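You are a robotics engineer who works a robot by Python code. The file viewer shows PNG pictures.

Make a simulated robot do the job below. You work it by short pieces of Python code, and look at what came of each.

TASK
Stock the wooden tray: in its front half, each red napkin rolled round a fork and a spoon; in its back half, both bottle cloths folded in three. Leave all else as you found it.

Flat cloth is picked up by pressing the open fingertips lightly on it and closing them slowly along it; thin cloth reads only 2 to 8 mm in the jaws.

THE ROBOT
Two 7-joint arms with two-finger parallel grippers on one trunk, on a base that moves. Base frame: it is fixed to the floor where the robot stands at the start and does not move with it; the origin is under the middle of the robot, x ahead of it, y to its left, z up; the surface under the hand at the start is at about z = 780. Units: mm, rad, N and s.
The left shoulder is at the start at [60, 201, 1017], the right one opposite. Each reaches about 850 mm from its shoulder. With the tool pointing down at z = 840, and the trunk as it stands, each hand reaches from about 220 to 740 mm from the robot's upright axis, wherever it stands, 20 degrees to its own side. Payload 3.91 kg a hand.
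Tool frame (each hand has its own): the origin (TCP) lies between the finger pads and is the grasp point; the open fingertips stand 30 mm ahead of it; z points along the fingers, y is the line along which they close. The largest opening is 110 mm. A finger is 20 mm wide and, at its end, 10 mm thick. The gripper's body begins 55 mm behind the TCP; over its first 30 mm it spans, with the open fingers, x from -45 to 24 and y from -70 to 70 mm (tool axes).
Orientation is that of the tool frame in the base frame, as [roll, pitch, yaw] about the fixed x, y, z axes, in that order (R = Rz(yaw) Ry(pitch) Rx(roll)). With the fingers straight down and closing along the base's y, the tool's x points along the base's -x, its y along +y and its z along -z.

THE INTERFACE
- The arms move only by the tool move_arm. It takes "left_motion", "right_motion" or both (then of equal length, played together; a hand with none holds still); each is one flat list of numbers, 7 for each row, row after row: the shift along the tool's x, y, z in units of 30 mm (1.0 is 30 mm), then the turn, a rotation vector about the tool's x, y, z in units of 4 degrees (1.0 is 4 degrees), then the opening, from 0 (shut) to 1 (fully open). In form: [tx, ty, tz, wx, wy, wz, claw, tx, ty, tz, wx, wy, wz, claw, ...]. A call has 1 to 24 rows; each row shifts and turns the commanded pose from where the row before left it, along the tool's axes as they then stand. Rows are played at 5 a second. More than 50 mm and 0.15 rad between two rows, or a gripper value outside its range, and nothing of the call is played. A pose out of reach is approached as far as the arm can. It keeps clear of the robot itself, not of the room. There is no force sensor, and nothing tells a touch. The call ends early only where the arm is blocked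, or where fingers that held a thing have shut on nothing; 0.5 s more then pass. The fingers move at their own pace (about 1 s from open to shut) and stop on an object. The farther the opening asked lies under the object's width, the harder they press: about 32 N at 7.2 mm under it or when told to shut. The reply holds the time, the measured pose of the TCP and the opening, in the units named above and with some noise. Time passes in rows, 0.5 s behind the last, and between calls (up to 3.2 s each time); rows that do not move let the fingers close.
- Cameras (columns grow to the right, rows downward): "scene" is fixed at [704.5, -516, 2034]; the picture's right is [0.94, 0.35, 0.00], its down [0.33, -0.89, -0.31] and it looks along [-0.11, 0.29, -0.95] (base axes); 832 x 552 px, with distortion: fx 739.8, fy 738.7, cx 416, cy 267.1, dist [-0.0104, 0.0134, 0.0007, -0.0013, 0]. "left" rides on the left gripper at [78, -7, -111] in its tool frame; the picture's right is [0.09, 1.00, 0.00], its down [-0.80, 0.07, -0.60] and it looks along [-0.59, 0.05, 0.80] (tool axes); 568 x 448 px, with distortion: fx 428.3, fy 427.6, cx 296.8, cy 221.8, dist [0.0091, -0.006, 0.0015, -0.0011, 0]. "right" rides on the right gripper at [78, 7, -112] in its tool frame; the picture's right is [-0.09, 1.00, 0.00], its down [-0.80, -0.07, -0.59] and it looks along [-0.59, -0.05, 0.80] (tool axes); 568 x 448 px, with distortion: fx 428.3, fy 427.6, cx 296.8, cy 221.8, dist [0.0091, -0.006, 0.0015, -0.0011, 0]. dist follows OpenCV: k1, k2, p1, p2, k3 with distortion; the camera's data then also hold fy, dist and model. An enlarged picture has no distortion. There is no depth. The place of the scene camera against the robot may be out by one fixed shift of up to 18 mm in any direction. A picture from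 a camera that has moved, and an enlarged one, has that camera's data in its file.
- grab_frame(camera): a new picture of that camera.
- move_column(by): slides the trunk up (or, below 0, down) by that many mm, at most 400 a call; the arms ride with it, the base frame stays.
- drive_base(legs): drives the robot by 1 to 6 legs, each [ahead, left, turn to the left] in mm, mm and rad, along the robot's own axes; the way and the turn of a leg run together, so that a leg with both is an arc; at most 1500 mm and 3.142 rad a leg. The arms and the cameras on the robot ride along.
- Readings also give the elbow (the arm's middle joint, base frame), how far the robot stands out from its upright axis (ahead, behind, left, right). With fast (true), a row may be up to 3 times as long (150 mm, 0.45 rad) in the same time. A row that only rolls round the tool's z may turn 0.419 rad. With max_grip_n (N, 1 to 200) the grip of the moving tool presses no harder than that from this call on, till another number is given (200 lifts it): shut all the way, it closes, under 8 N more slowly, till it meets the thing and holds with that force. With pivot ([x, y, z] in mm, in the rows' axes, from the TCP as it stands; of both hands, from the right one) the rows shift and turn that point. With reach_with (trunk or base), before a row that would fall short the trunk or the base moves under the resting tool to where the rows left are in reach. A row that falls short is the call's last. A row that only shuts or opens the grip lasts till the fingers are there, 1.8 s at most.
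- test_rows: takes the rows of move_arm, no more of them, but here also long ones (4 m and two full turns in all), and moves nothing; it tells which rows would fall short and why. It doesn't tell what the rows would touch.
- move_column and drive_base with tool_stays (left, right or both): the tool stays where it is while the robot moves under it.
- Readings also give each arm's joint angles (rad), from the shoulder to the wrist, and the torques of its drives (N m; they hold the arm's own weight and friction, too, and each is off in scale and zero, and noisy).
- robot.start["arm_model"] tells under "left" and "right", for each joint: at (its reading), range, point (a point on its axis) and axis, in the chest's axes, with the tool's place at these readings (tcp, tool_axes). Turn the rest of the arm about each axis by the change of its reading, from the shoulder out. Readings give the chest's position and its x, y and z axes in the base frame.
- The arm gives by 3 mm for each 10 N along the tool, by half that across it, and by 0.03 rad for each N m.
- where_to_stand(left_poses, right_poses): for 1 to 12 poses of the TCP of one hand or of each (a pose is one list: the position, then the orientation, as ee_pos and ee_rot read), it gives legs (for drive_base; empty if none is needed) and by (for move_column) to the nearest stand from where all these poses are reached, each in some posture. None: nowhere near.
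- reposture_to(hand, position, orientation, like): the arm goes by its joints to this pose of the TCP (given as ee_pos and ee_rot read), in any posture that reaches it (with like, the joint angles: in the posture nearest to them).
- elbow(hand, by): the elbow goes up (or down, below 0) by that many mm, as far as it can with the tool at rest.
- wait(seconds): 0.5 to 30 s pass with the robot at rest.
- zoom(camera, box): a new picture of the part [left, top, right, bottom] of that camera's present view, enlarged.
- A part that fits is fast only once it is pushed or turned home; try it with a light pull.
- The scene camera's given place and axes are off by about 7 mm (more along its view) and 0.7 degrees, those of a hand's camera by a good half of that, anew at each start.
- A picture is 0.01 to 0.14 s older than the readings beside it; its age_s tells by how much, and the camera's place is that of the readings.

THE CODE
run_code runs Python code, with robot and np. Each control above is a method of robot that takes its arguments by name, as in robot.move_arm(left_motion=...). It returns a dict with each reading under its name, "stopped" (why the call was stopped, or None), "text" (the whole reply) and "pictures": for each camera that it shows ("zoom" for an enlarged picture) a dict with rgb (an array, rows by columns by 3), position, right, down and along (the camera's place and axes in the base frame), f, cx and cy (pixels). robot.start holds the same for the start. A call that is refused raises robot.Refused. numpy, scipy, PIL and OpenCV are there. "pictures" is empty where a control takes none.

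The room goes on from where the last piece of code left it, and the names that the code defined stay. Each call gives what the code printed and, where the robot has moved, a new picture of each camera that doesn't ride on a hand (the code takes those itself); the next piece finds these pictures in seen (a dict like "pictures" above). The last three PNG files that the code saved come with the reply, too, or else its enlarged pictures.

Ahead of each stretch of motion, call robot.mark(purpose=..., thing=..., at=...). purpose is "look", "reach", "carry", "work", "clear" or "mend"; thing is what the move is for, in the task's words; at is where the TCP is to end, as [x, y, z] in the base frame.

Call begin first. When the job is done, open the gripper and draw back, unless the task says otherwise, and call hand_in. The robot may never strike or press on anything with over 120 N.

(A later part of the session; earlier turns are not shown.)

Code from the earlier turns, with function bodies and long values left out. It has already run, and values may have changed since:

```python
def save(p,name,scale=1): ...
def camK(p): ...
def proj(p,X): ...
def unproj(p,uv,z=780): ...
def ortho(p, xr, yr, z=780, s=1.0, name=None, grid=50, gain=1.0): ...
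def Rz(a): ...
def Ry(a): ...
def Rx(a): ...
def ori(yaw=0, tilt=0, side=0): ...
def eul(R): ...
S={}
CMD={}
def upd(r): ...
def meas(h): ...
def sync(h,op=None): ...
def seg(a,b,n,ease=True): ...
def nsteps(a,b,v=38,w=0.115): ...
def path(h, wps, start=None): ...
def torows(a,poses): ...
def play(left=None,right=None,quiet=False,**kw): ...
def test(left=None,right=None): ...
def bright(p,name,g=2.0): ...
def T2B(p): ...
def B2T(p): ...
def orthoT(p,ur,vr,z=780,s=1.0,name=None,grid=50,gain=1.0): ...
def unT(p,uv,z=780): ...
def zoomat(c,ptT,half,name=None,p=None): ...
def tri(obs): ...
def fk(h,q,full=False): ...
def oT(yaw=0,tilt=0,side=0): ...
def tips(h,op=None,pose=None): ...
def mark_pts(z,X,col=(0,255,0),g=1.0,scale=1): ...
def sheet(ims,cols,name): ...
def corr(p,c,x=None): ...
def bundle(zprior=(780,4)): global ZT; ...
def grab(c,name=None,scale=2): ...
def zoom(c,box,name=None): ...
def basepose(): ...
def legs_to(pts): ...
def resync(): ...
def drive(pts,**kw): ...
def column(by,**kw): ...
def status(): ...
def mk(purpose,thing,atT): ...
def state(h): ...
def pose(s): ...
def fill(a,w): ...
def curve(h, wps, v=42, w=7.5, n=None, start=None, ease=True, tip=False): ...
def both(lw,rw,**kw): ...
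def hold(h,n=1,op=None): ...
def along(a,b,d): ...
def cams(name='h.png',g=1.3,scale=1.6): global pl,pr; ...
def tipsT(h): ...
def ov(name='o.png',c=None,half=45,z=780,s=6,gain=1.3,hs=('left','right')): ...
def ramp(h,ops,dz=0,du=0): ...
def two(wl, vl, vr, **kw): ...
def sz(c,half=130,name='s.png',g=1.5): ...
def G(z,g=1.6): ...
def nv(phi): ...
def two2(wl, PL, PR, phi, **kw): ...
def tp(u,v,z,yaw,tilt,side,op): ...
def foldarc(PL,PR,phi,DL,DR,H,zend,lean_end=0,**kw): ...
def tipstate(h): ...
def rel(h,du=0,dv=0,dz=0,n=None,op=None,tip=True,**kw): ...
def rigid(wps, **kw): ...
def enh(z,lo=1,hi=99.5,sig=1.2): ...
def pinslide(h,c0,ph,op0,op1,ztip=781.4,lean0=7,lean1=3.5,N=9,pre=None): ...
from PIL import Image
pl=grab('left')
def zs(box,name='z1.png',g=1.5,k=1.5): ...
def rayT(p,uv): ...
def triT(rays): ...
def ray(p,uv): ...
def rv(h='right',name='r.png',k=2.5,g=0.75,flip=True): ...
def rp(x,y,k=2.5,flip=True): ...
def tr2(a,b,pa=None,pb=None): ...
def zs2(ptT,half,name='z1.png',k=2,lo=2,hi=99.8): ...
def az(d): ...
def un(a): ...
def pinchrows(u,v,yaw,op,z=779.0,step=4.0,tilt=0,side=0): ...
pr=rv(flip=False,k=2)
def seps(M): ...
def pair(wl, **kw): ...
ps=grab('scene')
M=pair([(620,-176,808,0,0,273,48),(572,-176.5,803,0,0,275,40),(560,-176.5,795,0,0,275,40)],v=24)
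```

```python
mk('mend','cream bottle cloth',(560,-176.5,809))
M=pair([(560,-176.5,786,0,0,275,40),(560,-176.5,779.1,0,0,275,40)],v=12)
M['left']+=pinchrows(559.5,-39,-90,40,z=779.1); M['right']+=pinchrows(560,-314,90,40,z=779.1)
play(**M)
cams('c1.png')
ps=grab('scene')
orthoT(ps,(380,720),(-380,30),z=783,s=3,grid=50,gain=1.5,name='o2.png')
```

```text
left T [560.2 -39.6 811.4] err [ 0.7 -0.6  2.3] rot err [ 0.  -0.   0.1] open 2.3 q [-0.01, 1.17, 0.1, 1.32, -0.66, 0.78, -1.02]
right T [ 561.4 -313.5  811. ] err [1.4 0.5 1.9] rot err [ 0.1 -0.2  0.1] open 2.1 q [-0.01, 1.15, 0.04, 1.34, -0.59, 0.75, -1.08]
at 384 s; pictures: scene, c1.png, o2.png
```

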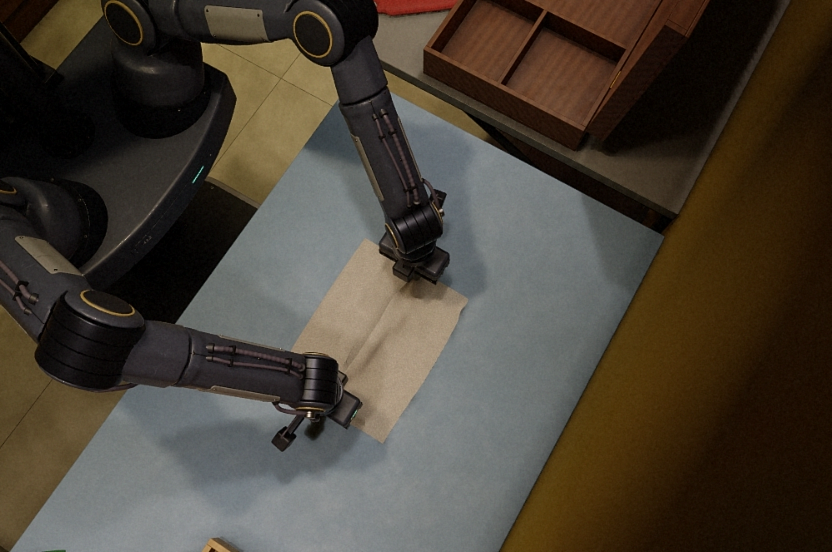

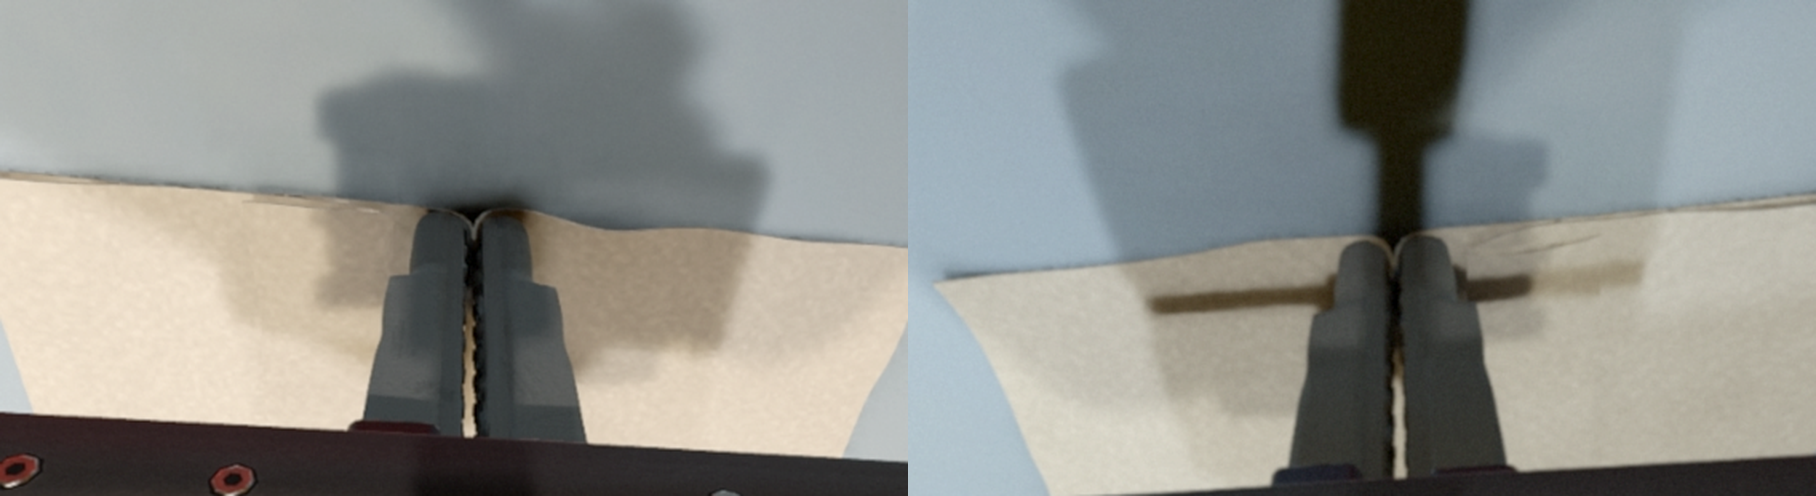

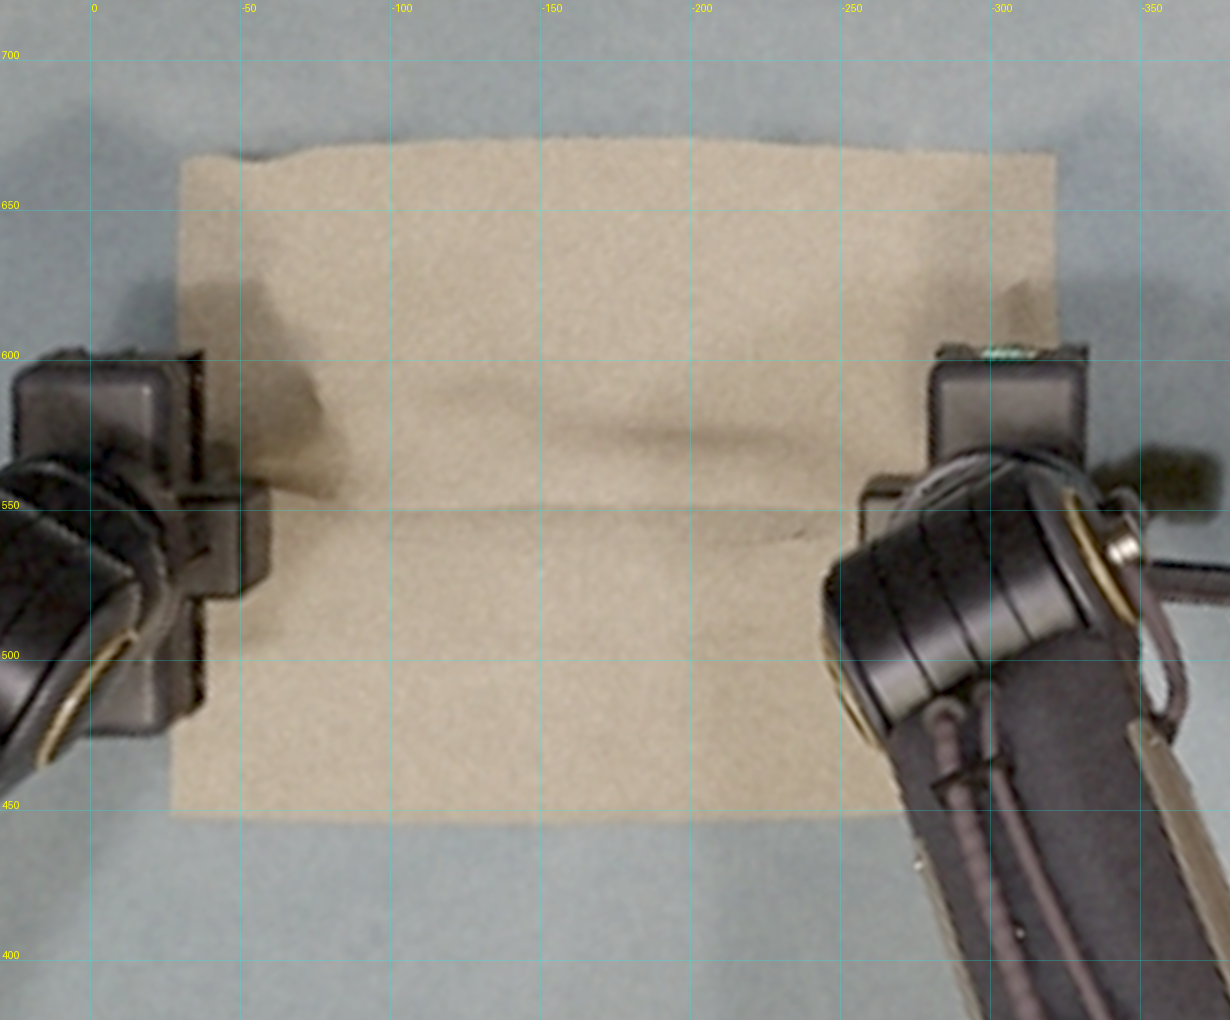

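```python
def pair(wl,**kw):
    # (u,v,ztip,phi,lean,sep[,open[,right tilt]]) of the middle between the hands, from wherever they are
    L=[];Rr=[]
    for w in wl:
        e=un(w[3]+90)*w[5]/2; o=w[6] if len(w)>6 else None; t=w[7] if len(w)>7 else 0
        L.append((w[0]+e[0],w[1]+e[1],w[2],w[3]-90,0,w[4],o)); Rr.append((w[0]-e[0],w[1]-e[1],w[2],w[3]+90,t,-w[4],o))
    return both(L,Rr,tip=True,**kw)
M=pair([(562,-177,880,0,4,276,0,0),(575,-195,1010,0,12,276,0,-2),(595,-270,1090,0,20,276,0,-5),(607,-365,1105,0,24,276,0,-8)],v=26)
print(seps(M),test(**M))
off=np.array([-128,387])
lay=[(730,1036,24),(770,1003,26),(825,955,30),(859,918,32),(858,904,32),(840,894,31),(812,872,29),(787,842,27),(770,818,26),(762,807,26)]
T_=pair([(607,-365,1105,0,24,276,0,-8)]+[(u+off[0],-752+off[1],z,0,l,276,0,-8) for u,z,l in lay],n=22)
print(robot.test_rows(left_motion=torows(CMD['left'],T_['left']),right_motion=torows(CMD['right'],T_['right']))['text'])
```

```text
[275, 275, 275, 276, 276, 276, 276, 276, 276, 276, 276, 276, 276, 276, 276, 276, 276, 276, 276] every row is in reach
every row is in reach
at 384 s; pictures: scene
```

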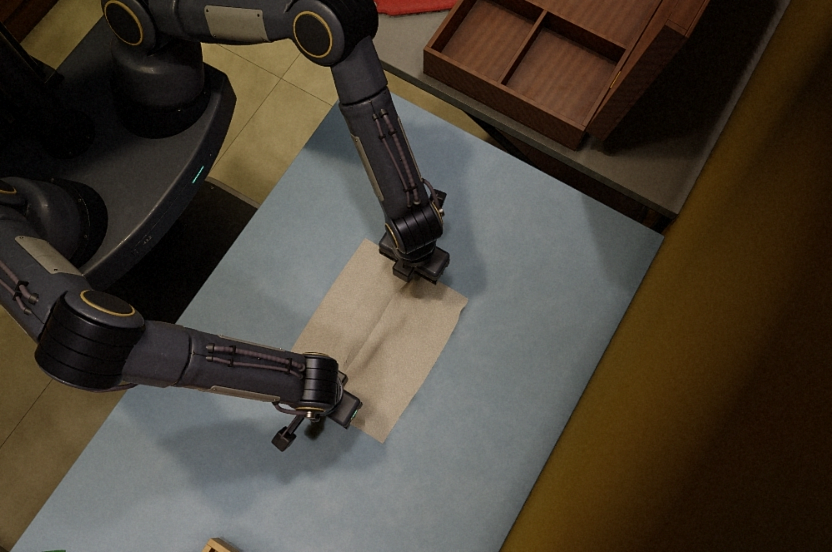

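```python
mk('carry','cream bottle cloth',(595,-365,1132))
play(**M)
print(S['stands out'],B2T(S['right_elbow']),B2T(S['left_elbow']))
cams('c1.png')
ps=grab('scene'); c=proj(ps,T2B([607,-365,1000]))[0]
pz=zs([c[0]-190,min(c[1]-125,300),c[0]+190,min(c[1]+125,550)],k=2)
```

```text
left T [ 595.  -227.3 1133.3] err [ 0.2 -0.3  0.9] rot err [-0.1  0.  -0.2] open 2.3 q [-0.52, 0.87, 0.18, 1.08, -0.73, 1.14, -0.74]
right T [ 595.4 -499.  1131.8] err [ 0.6  0.2 -0.3] rot err [ 0.2 -0.1  0. ] open 2.1 q [0.11, 0.45, 0.07, 1.38, -0.58, 0.91, -1.45]
[620.0, 290.0, 300.0, 420.0] [ 206.75788738 -491.98696731 1397.        ] [ 282.69577843  -15.10287583 1364.        ]
at 389 s; pictures: scene, c1.png, z1.png
```

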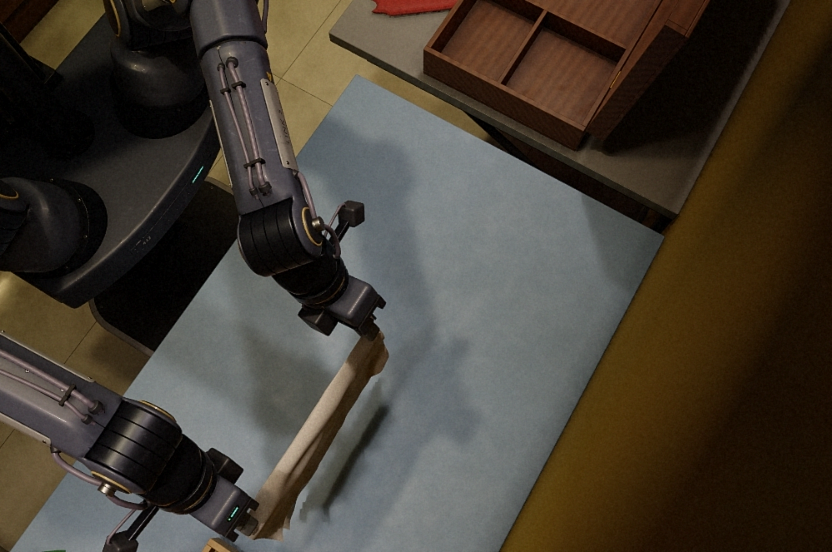

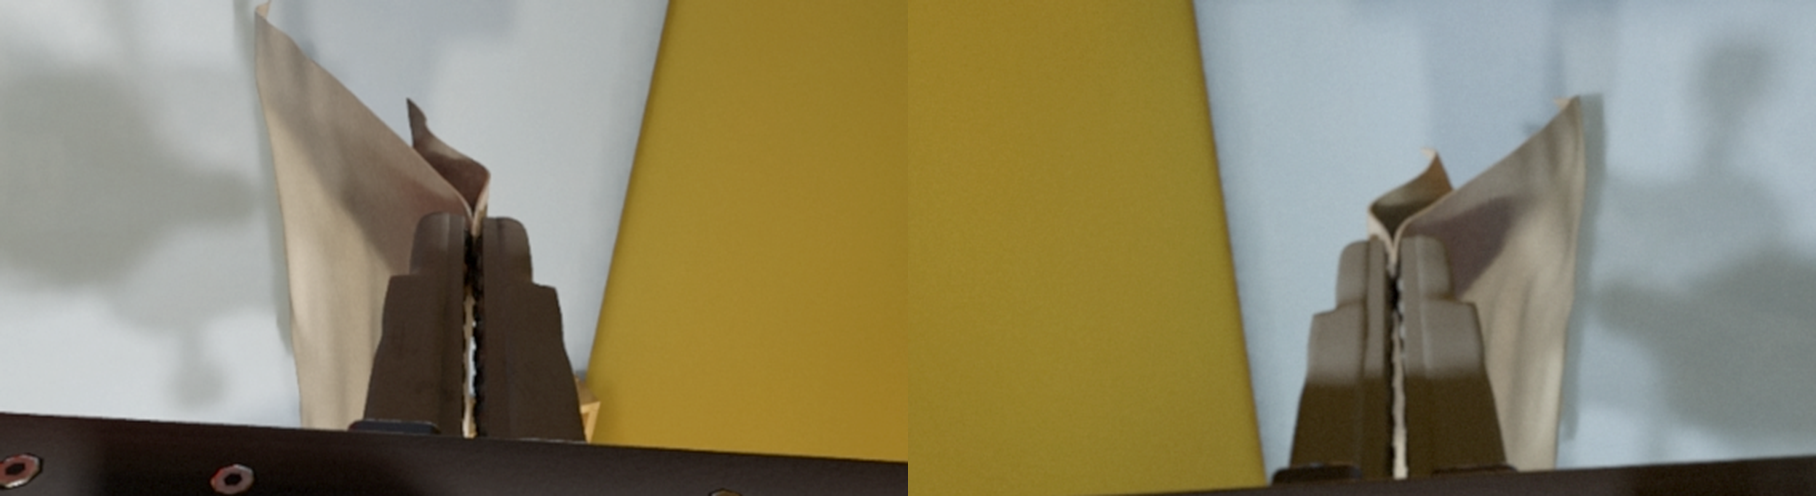

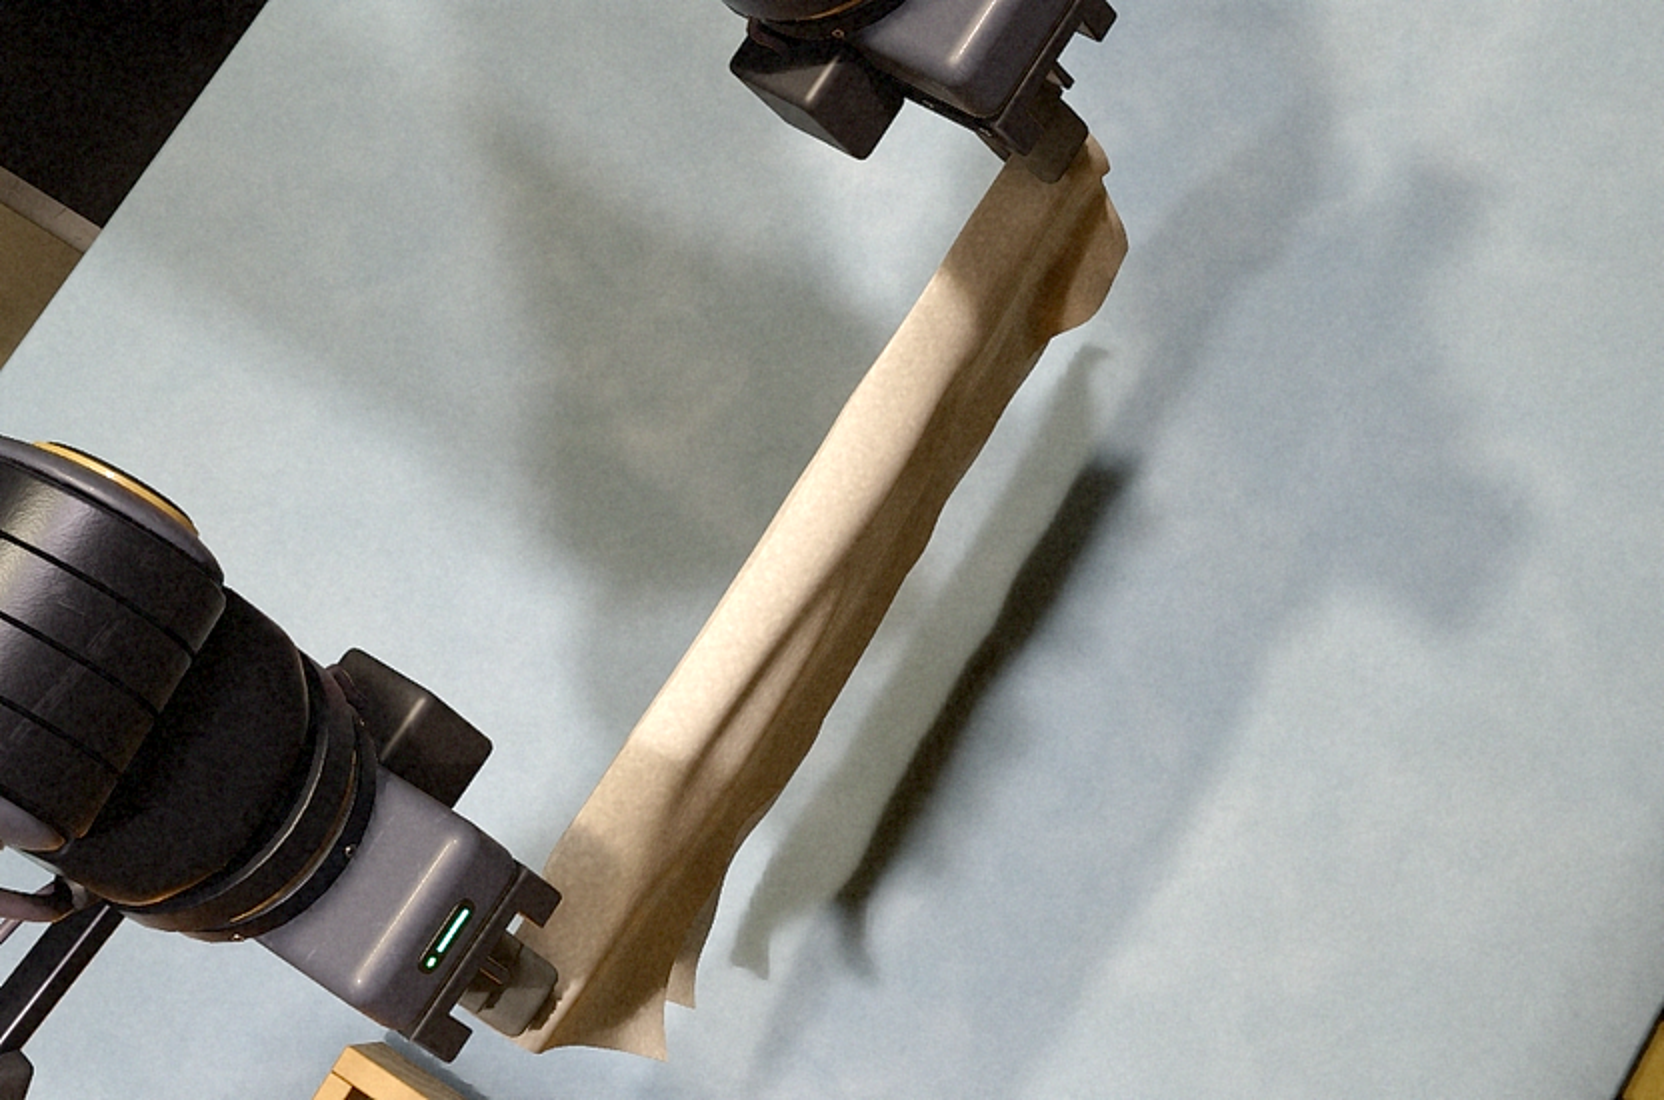

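```python
print(triT([rayT(pz,np.array((693,1006))/2),rayT(pr,((1555-908)/1.6,101/1.6))]))
print(triT([rayT(pz,np.array((666,1061))/2),rayT(pr,((1424-908)/1.6,151/1.6))]))
print(triT([rayT(pz,np.array((1128,245))/2),rayT(pl,(408/1.6,98/1.6))]))
a=zoom('right',[330,20,490,150],'za.png'); b=zoom('left',[110,0,290,140],'zb.png')
sheet([Image.fromarray(np.clip(255*(x['rgb']/255.)**0.7,0,255).astype(np.uint8)).resize((x['rgb'].shape[1]*3//2,x['rgb'].shape[0]*3//2)) for x in (b,a)],2,'z2.png')
pz=zs([230,440,370,552],k=1.5); pr=grab('right'); pl=grab('left')
```

```text
(array([ 622.6122595 , -503.75531409,  870.96977912]), [1.049291259018822, 1.0492912590187071])
(array([ 640.93924825, -507.14342129, 1003.23769735]), [1.6398809409043655, 1.6398809409043815])
(array([ 629.98970806, -224.09075184, 1001.98484261]), [0.23853935168222182, 0.23853935168215673])
at 389 s; pictures: zb.png, z2.png, z1.png
```

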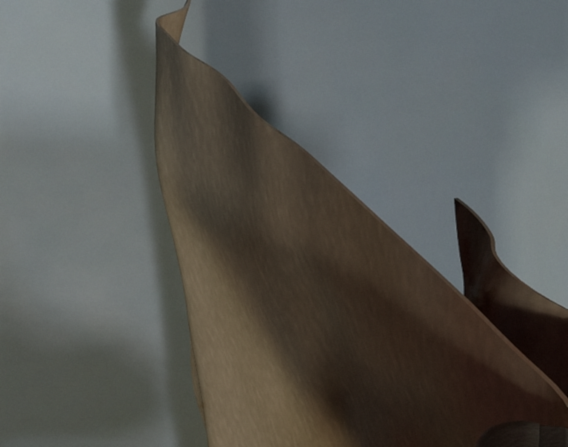

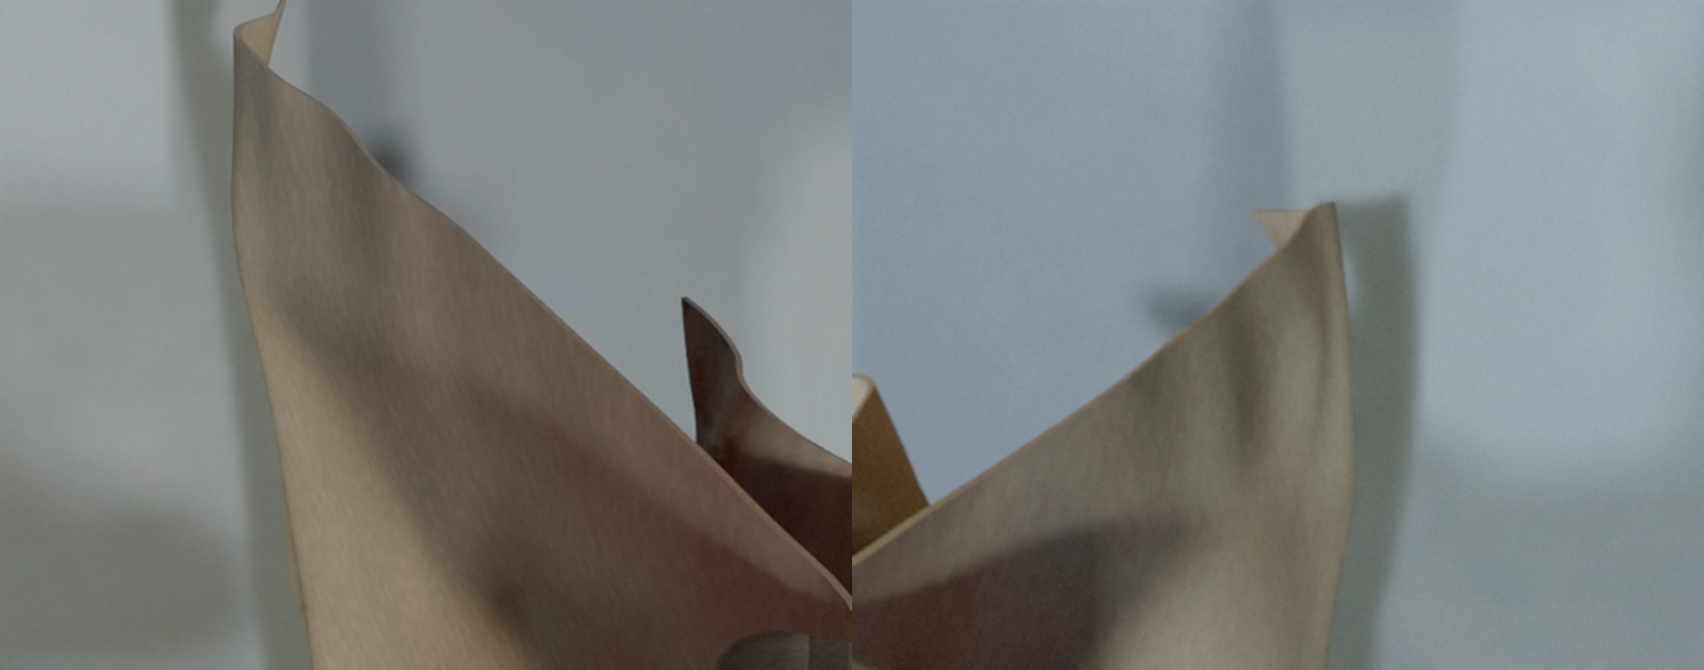

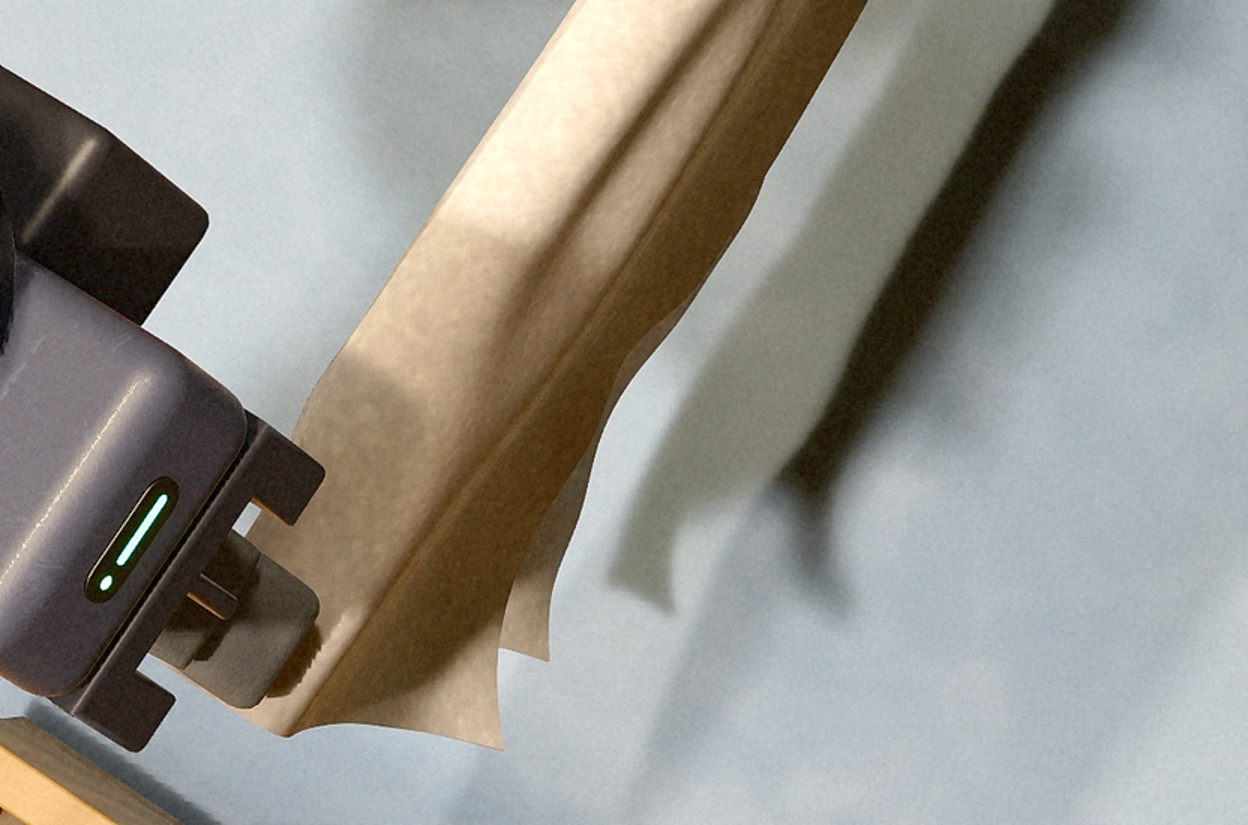

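```python
mk('carry','cream bottle cloth',(723,-748,1132))
drive([(125,-556,0.3)])
status()
print(tipstate('left'),tipstate('right'))
cams('c1.png')
```

```text
base [ 126.  -553.6    0.5] None [620.0, 290.0, 300.0, 420.0]
left T [ 722.2 -603.6 1133.8] err [0. 0. 0.] rot err [0. 0. 0.] open 2.3 q [-0.52, 0.87, 0.18, 1.08, -0.73, 1.13, -0.74]
right T [ 723.6 -875.3 1133.3] err [0. 0. 0.] rot err [0. 0. 0.] open 2.1 q [0.1, 0.44, 0.07, 1.38, -0.59, 0.91, -1.45]
[ 734.36859116 -603.60192235 1106.39019794  -89.81402134    0.11459156   23.98359239    0.        ] [ 735.91122918 -879.00927839 1106.17493676   90.27723099   -7.90681757  -24.09818394    0.        ]
at 392 s; pictures: scene, c1.png
```

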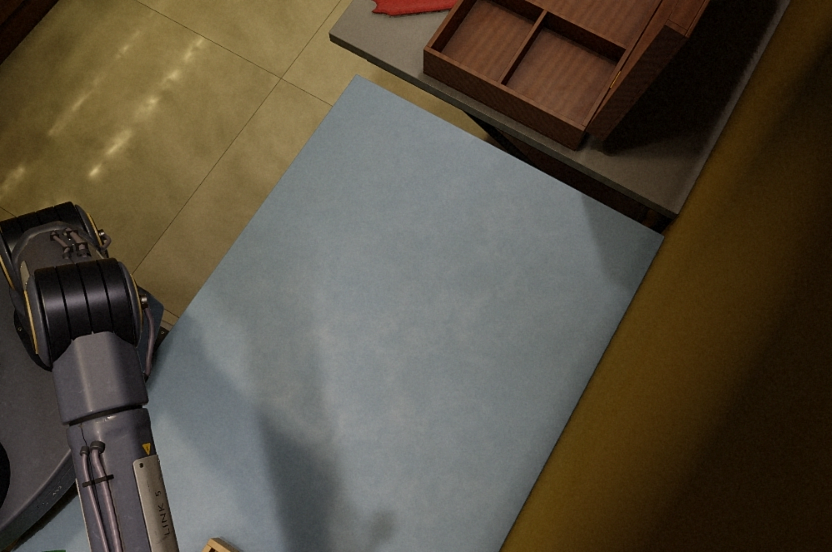

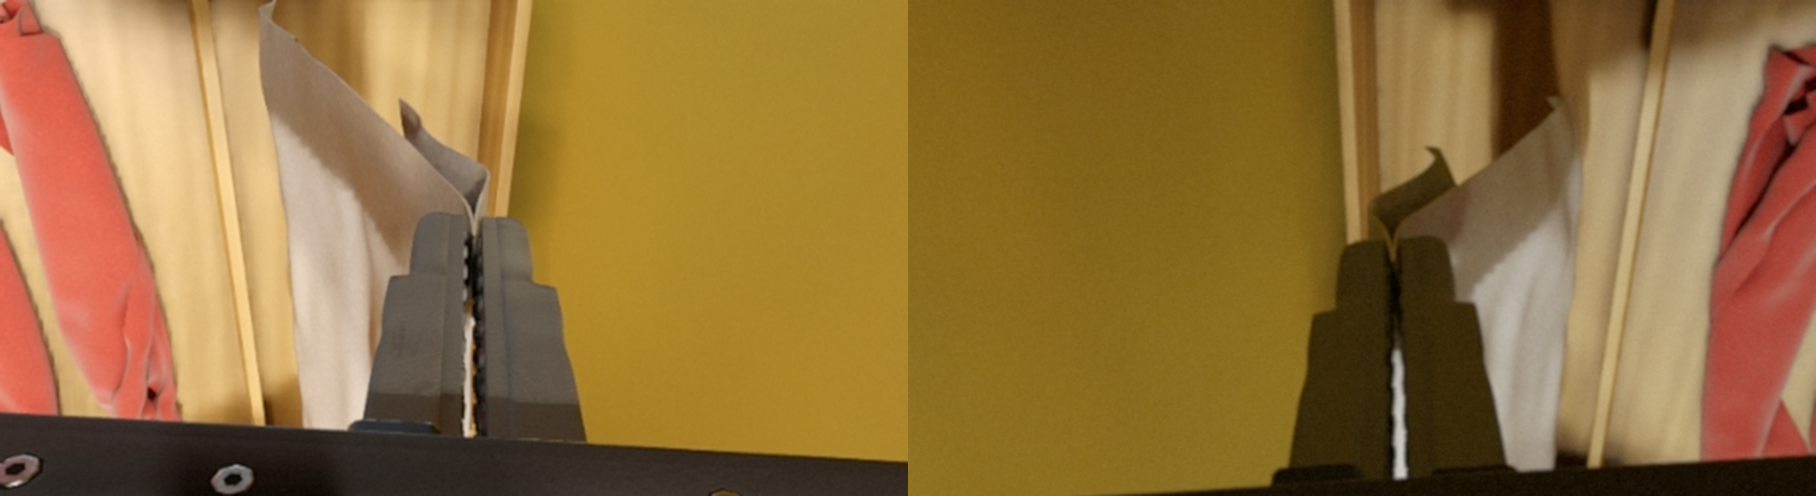

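```python
ims=[orthoT(p,(560,930),(-990,-560),z=827,s=2.2,grid=25,gain=1.4) for p in (pl,pr)]
sheet(ims,2,'o.png')
# divider top: the same straight line seen by both cameras
def plane(p,a,b):
    o1,d1=rayT(p,a); o2,d2=rayT(p,b); C=B2T(np.array(p['position'])); n=np.cross(d1,d2); return n/np.linalg.norm(n),C
for z in (805,815,827):
    print(z,unT(pl,[(202/1.6,20/1.6),(256/1.6,410/1.6)],z).round().tolist(),unT(pr,[((1666-908)/1.6,20/1.6),((1597-908)/1.6,450/1.6)],z).round().tolist())
```

```text
805 [[712.0, -616.0, 805.0], [712.0, -896.0, 805.0]] [[709.0, -913.0, 805.0], [710.0, -624.0, 805.0]]
815 [[711.0, -614.0, 815.0], [711.0, -887.0, 815.0]] [[709.0, -913.0, 815.0], [709.0, -632.0, 815.0]]
827 [[710.0, -612.0, 827.0], [710.0, -877.0, 827.0]] [[708.0, -914.0, 827.0], [708.0, -640.0, 827.0]]
at 392 s; pictures: o.png
```

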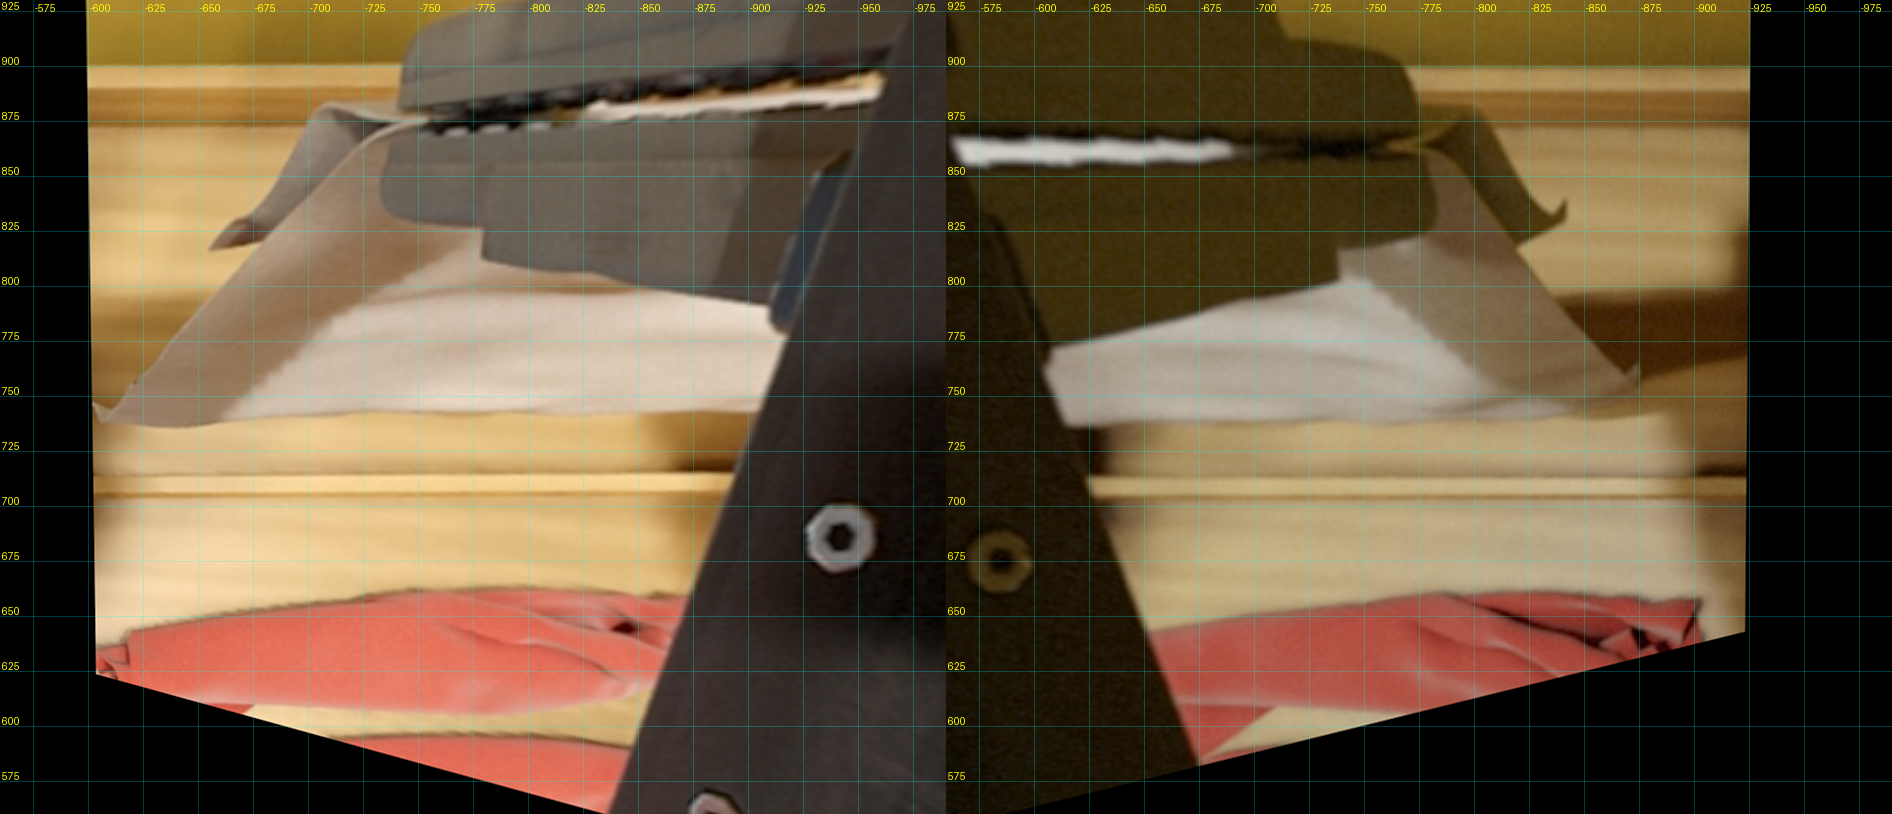

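```python
VC=-752
M=pair([(729,-750,1070,0,24,276,0,-9),(727,VC,1034,0,24,276,0,-10),(738,VC,1025,0,24,276,0,-10),(772,VC,1017,0,26,276,0,-10),(815,VC,973,0,29,276,0,-10),(856,VC,924,0,32,276,0,-10)],v=15)
print(len(M['left']),test(**M))
mk('work','cream bottle cloth',(840,VC,950))
play(**M)
print(S['stands out'])
cams('c1.png')
ims=[orthoT(p,(690,910),(-960,-560),z=789,s=2.3,grid=25,gain=1.4) for p in (pl,pr)]
sheet(ims,2,'o.png')
```

```text
18 every row is in reach
left T [ 841.  -615.1  948.8] err [ 0.9 -1.1 -0.6] rot err [0.1 0.2 0.1] open 2.3 q [-0.42, 1.35, 0.07, 0.74, -0.84, 0.8, -0.73]
right T [ 841.  -886.9  947.8] err [ 0.9 -1.3 -1.3] rot err [ 0.1 -0.2  0. ] open 2.1 q [0.17, 0.95, -0.03, 1.13, -0.73, 0.48, -1.33]
[740.0, 290.0, 290.0, 420.0]
at 397 s; pictures: scene, c1.png, o.png
```

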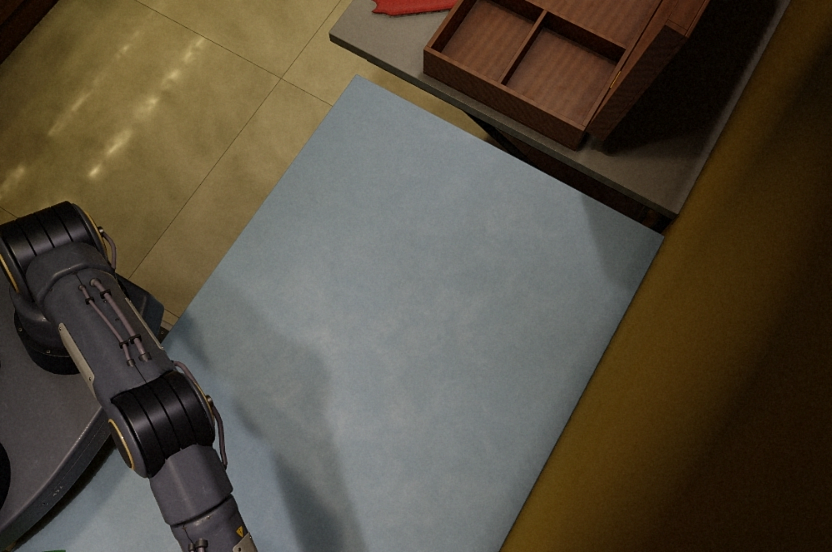

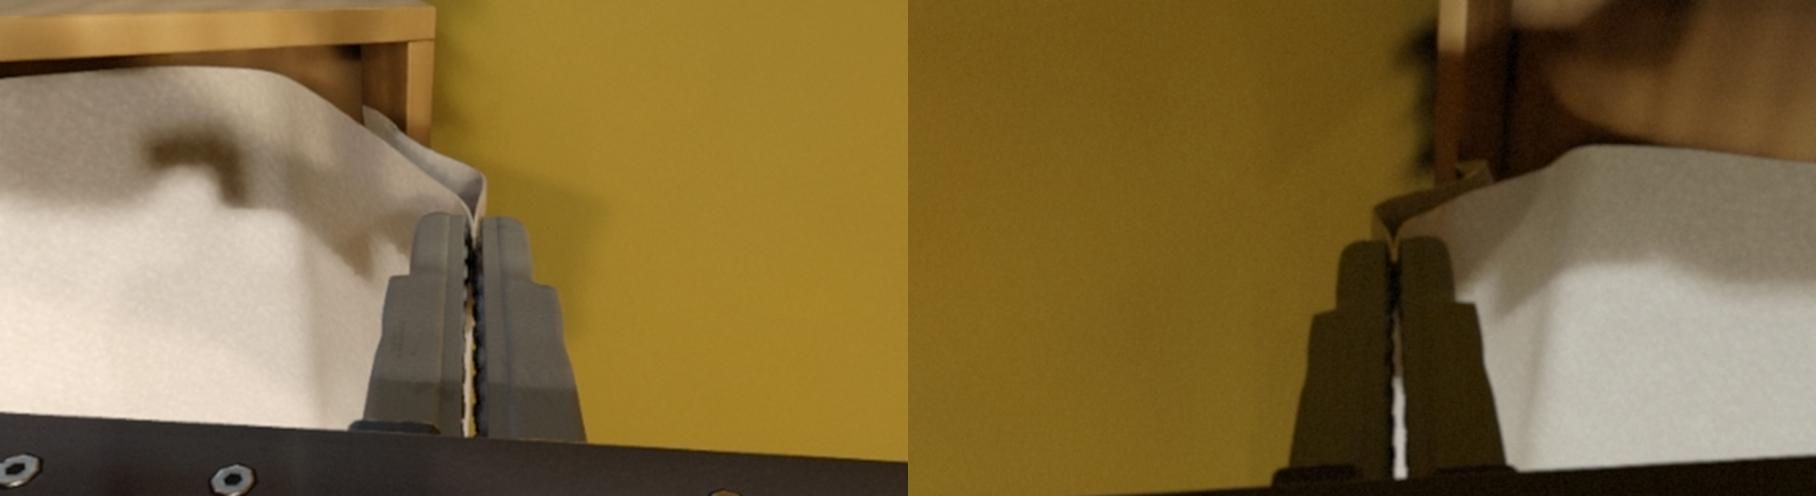

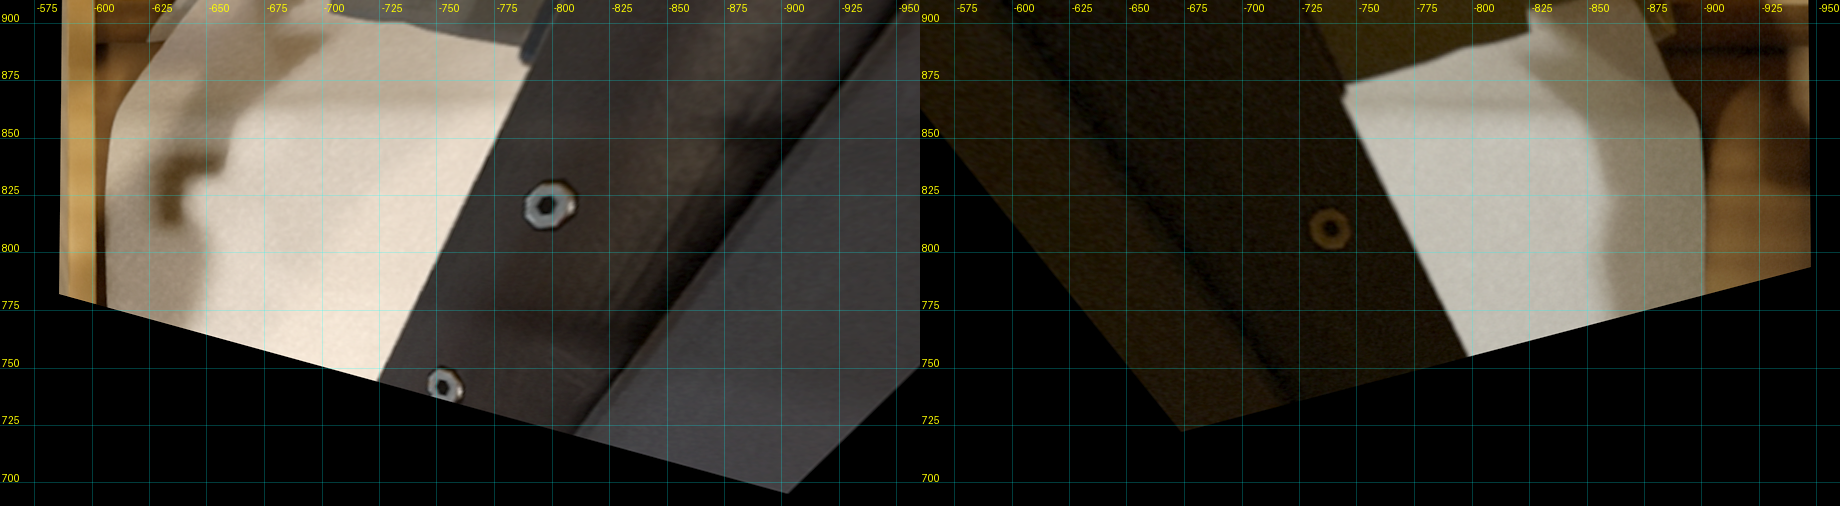

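```python
M=pair([(857,VC,903,0,32,276,0,-10),(842,VC,895,0,31,276,0,-10),(812,VC,874,0,29,276,0,-10),(786,VC,845,0,27,276,0,-10)],v=14)
print(len(M['left']),test(**M))
mk('work','cream bottle cloth',(772,VC,872))
play(**M)
cams('c1.png')
ims=[orthoT(p,(690,910),(-960,-560),z=790,s=2.3,grid=25,gain=1.4) for p in (pl,pr)]
sheet(ims,2,'o.png')
```

```text
10 every row is in reach
left T [ 772.3 -614.7  871.1] err [-0.1 -0.7 -0.6] rot err [ 0.1 -0.3  0.1] open 2.3 q [-0.46, 1.33, -0.03, 1.06, -0.89, 0.62, -0.5]
right T [ 773.  -886.1  870.9] err [ 0.6 -0.7 -0.4] rot err [-0.1  0.1  0.3] open 2.1 q [0.12, 0.97, -0.2, 1.38, -0.8, 0.29, -1.17]
at 400 s; pictures: scene, c1.png, o.png
```

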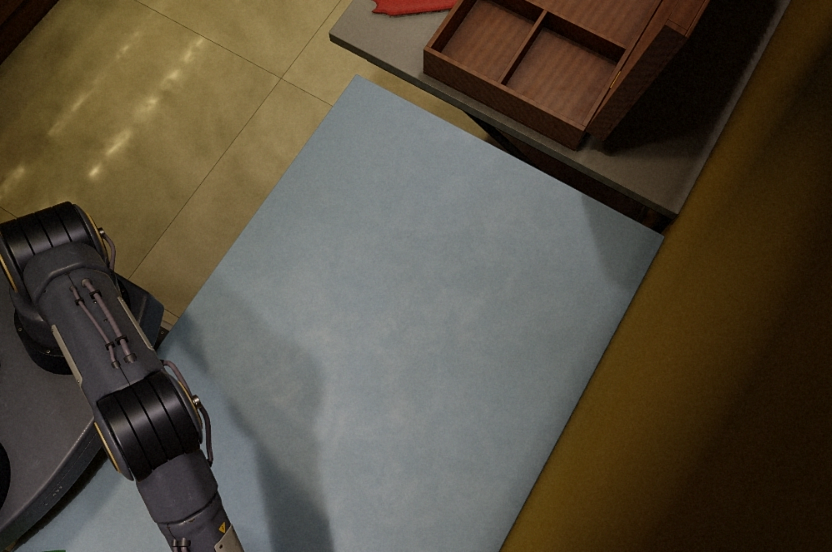

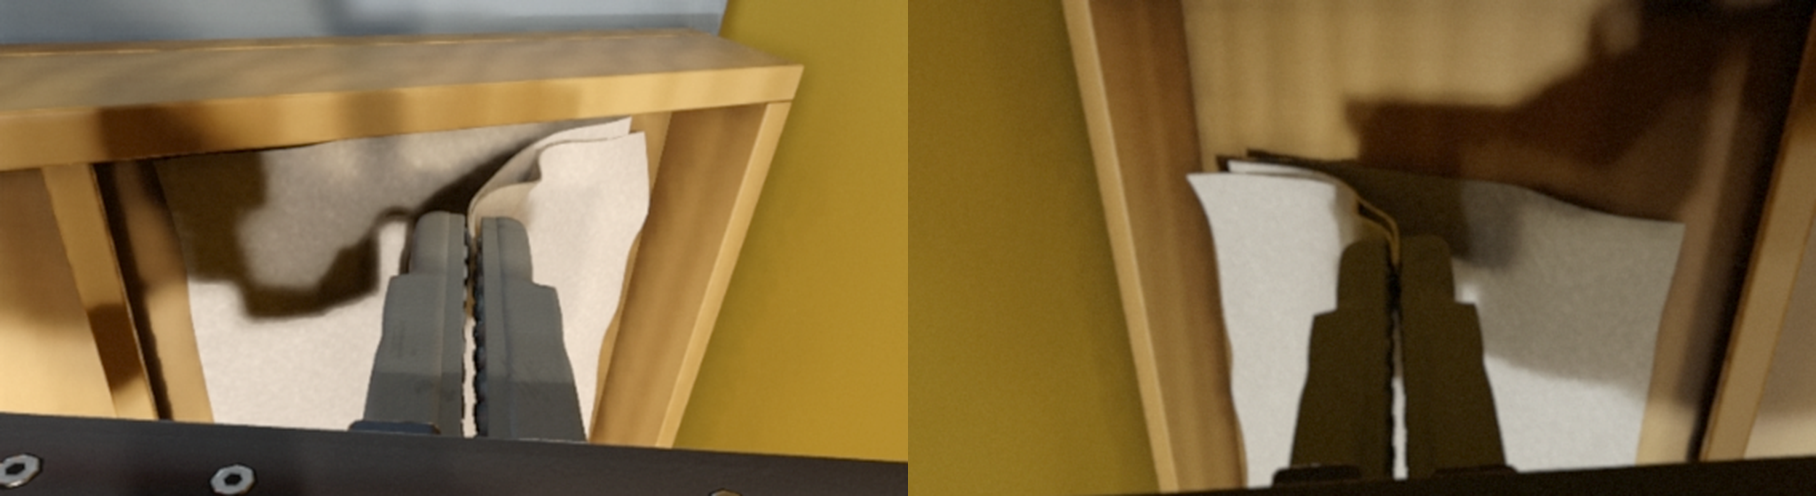

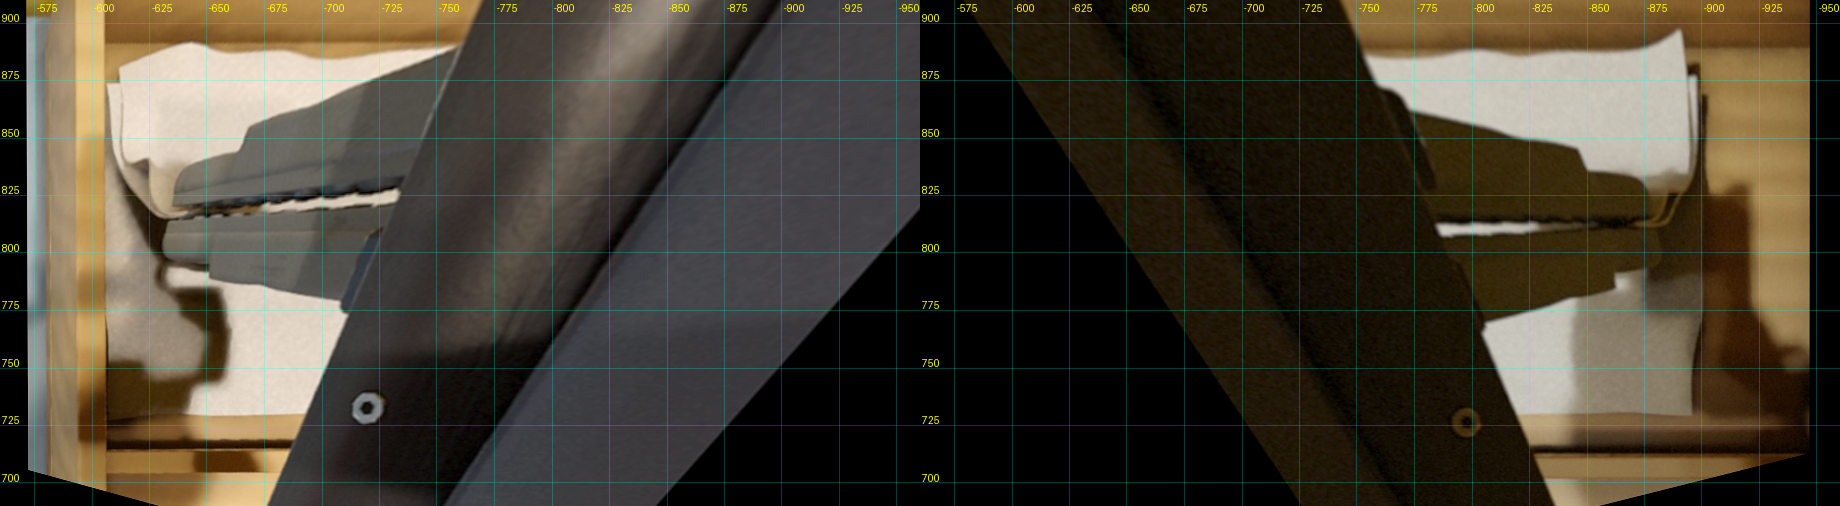

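```python
M=pair([(768,VC,824,0,24,276,0,-10),(754,VC,809,0,22,276,0,-10)],v=13)
mk('work','cream bottle cloth',(743,VC,837))
play(**M)
cams('c1.png')
ims=[orthoT(p,(690,910),(-960,-560),z=792,s=2.3,grid=25,gain=1.4) for p in (pl,pr)]
sheet(ims,2,'o.png')
```

```text
left T [ 743.3 -614.9  836.1] err [ 0.5 -0.9 -0.7] rot err [-0.   0.   0.1] open 2.3 q [-0.44, 1.36, -0.0, 1.1, -0.86, 0.62, -0.51]
right T [ 743.6 -886.7  835.3] err [ 0.8 -1.5 -1.1] rot err [0.2 0.  0.2] open 2.1 q [0.13, 1.01, -0.22, 1.42, -0.79, 0.3, -1.15]
at 401 s; pictures: scene, c1.png, o.png
```

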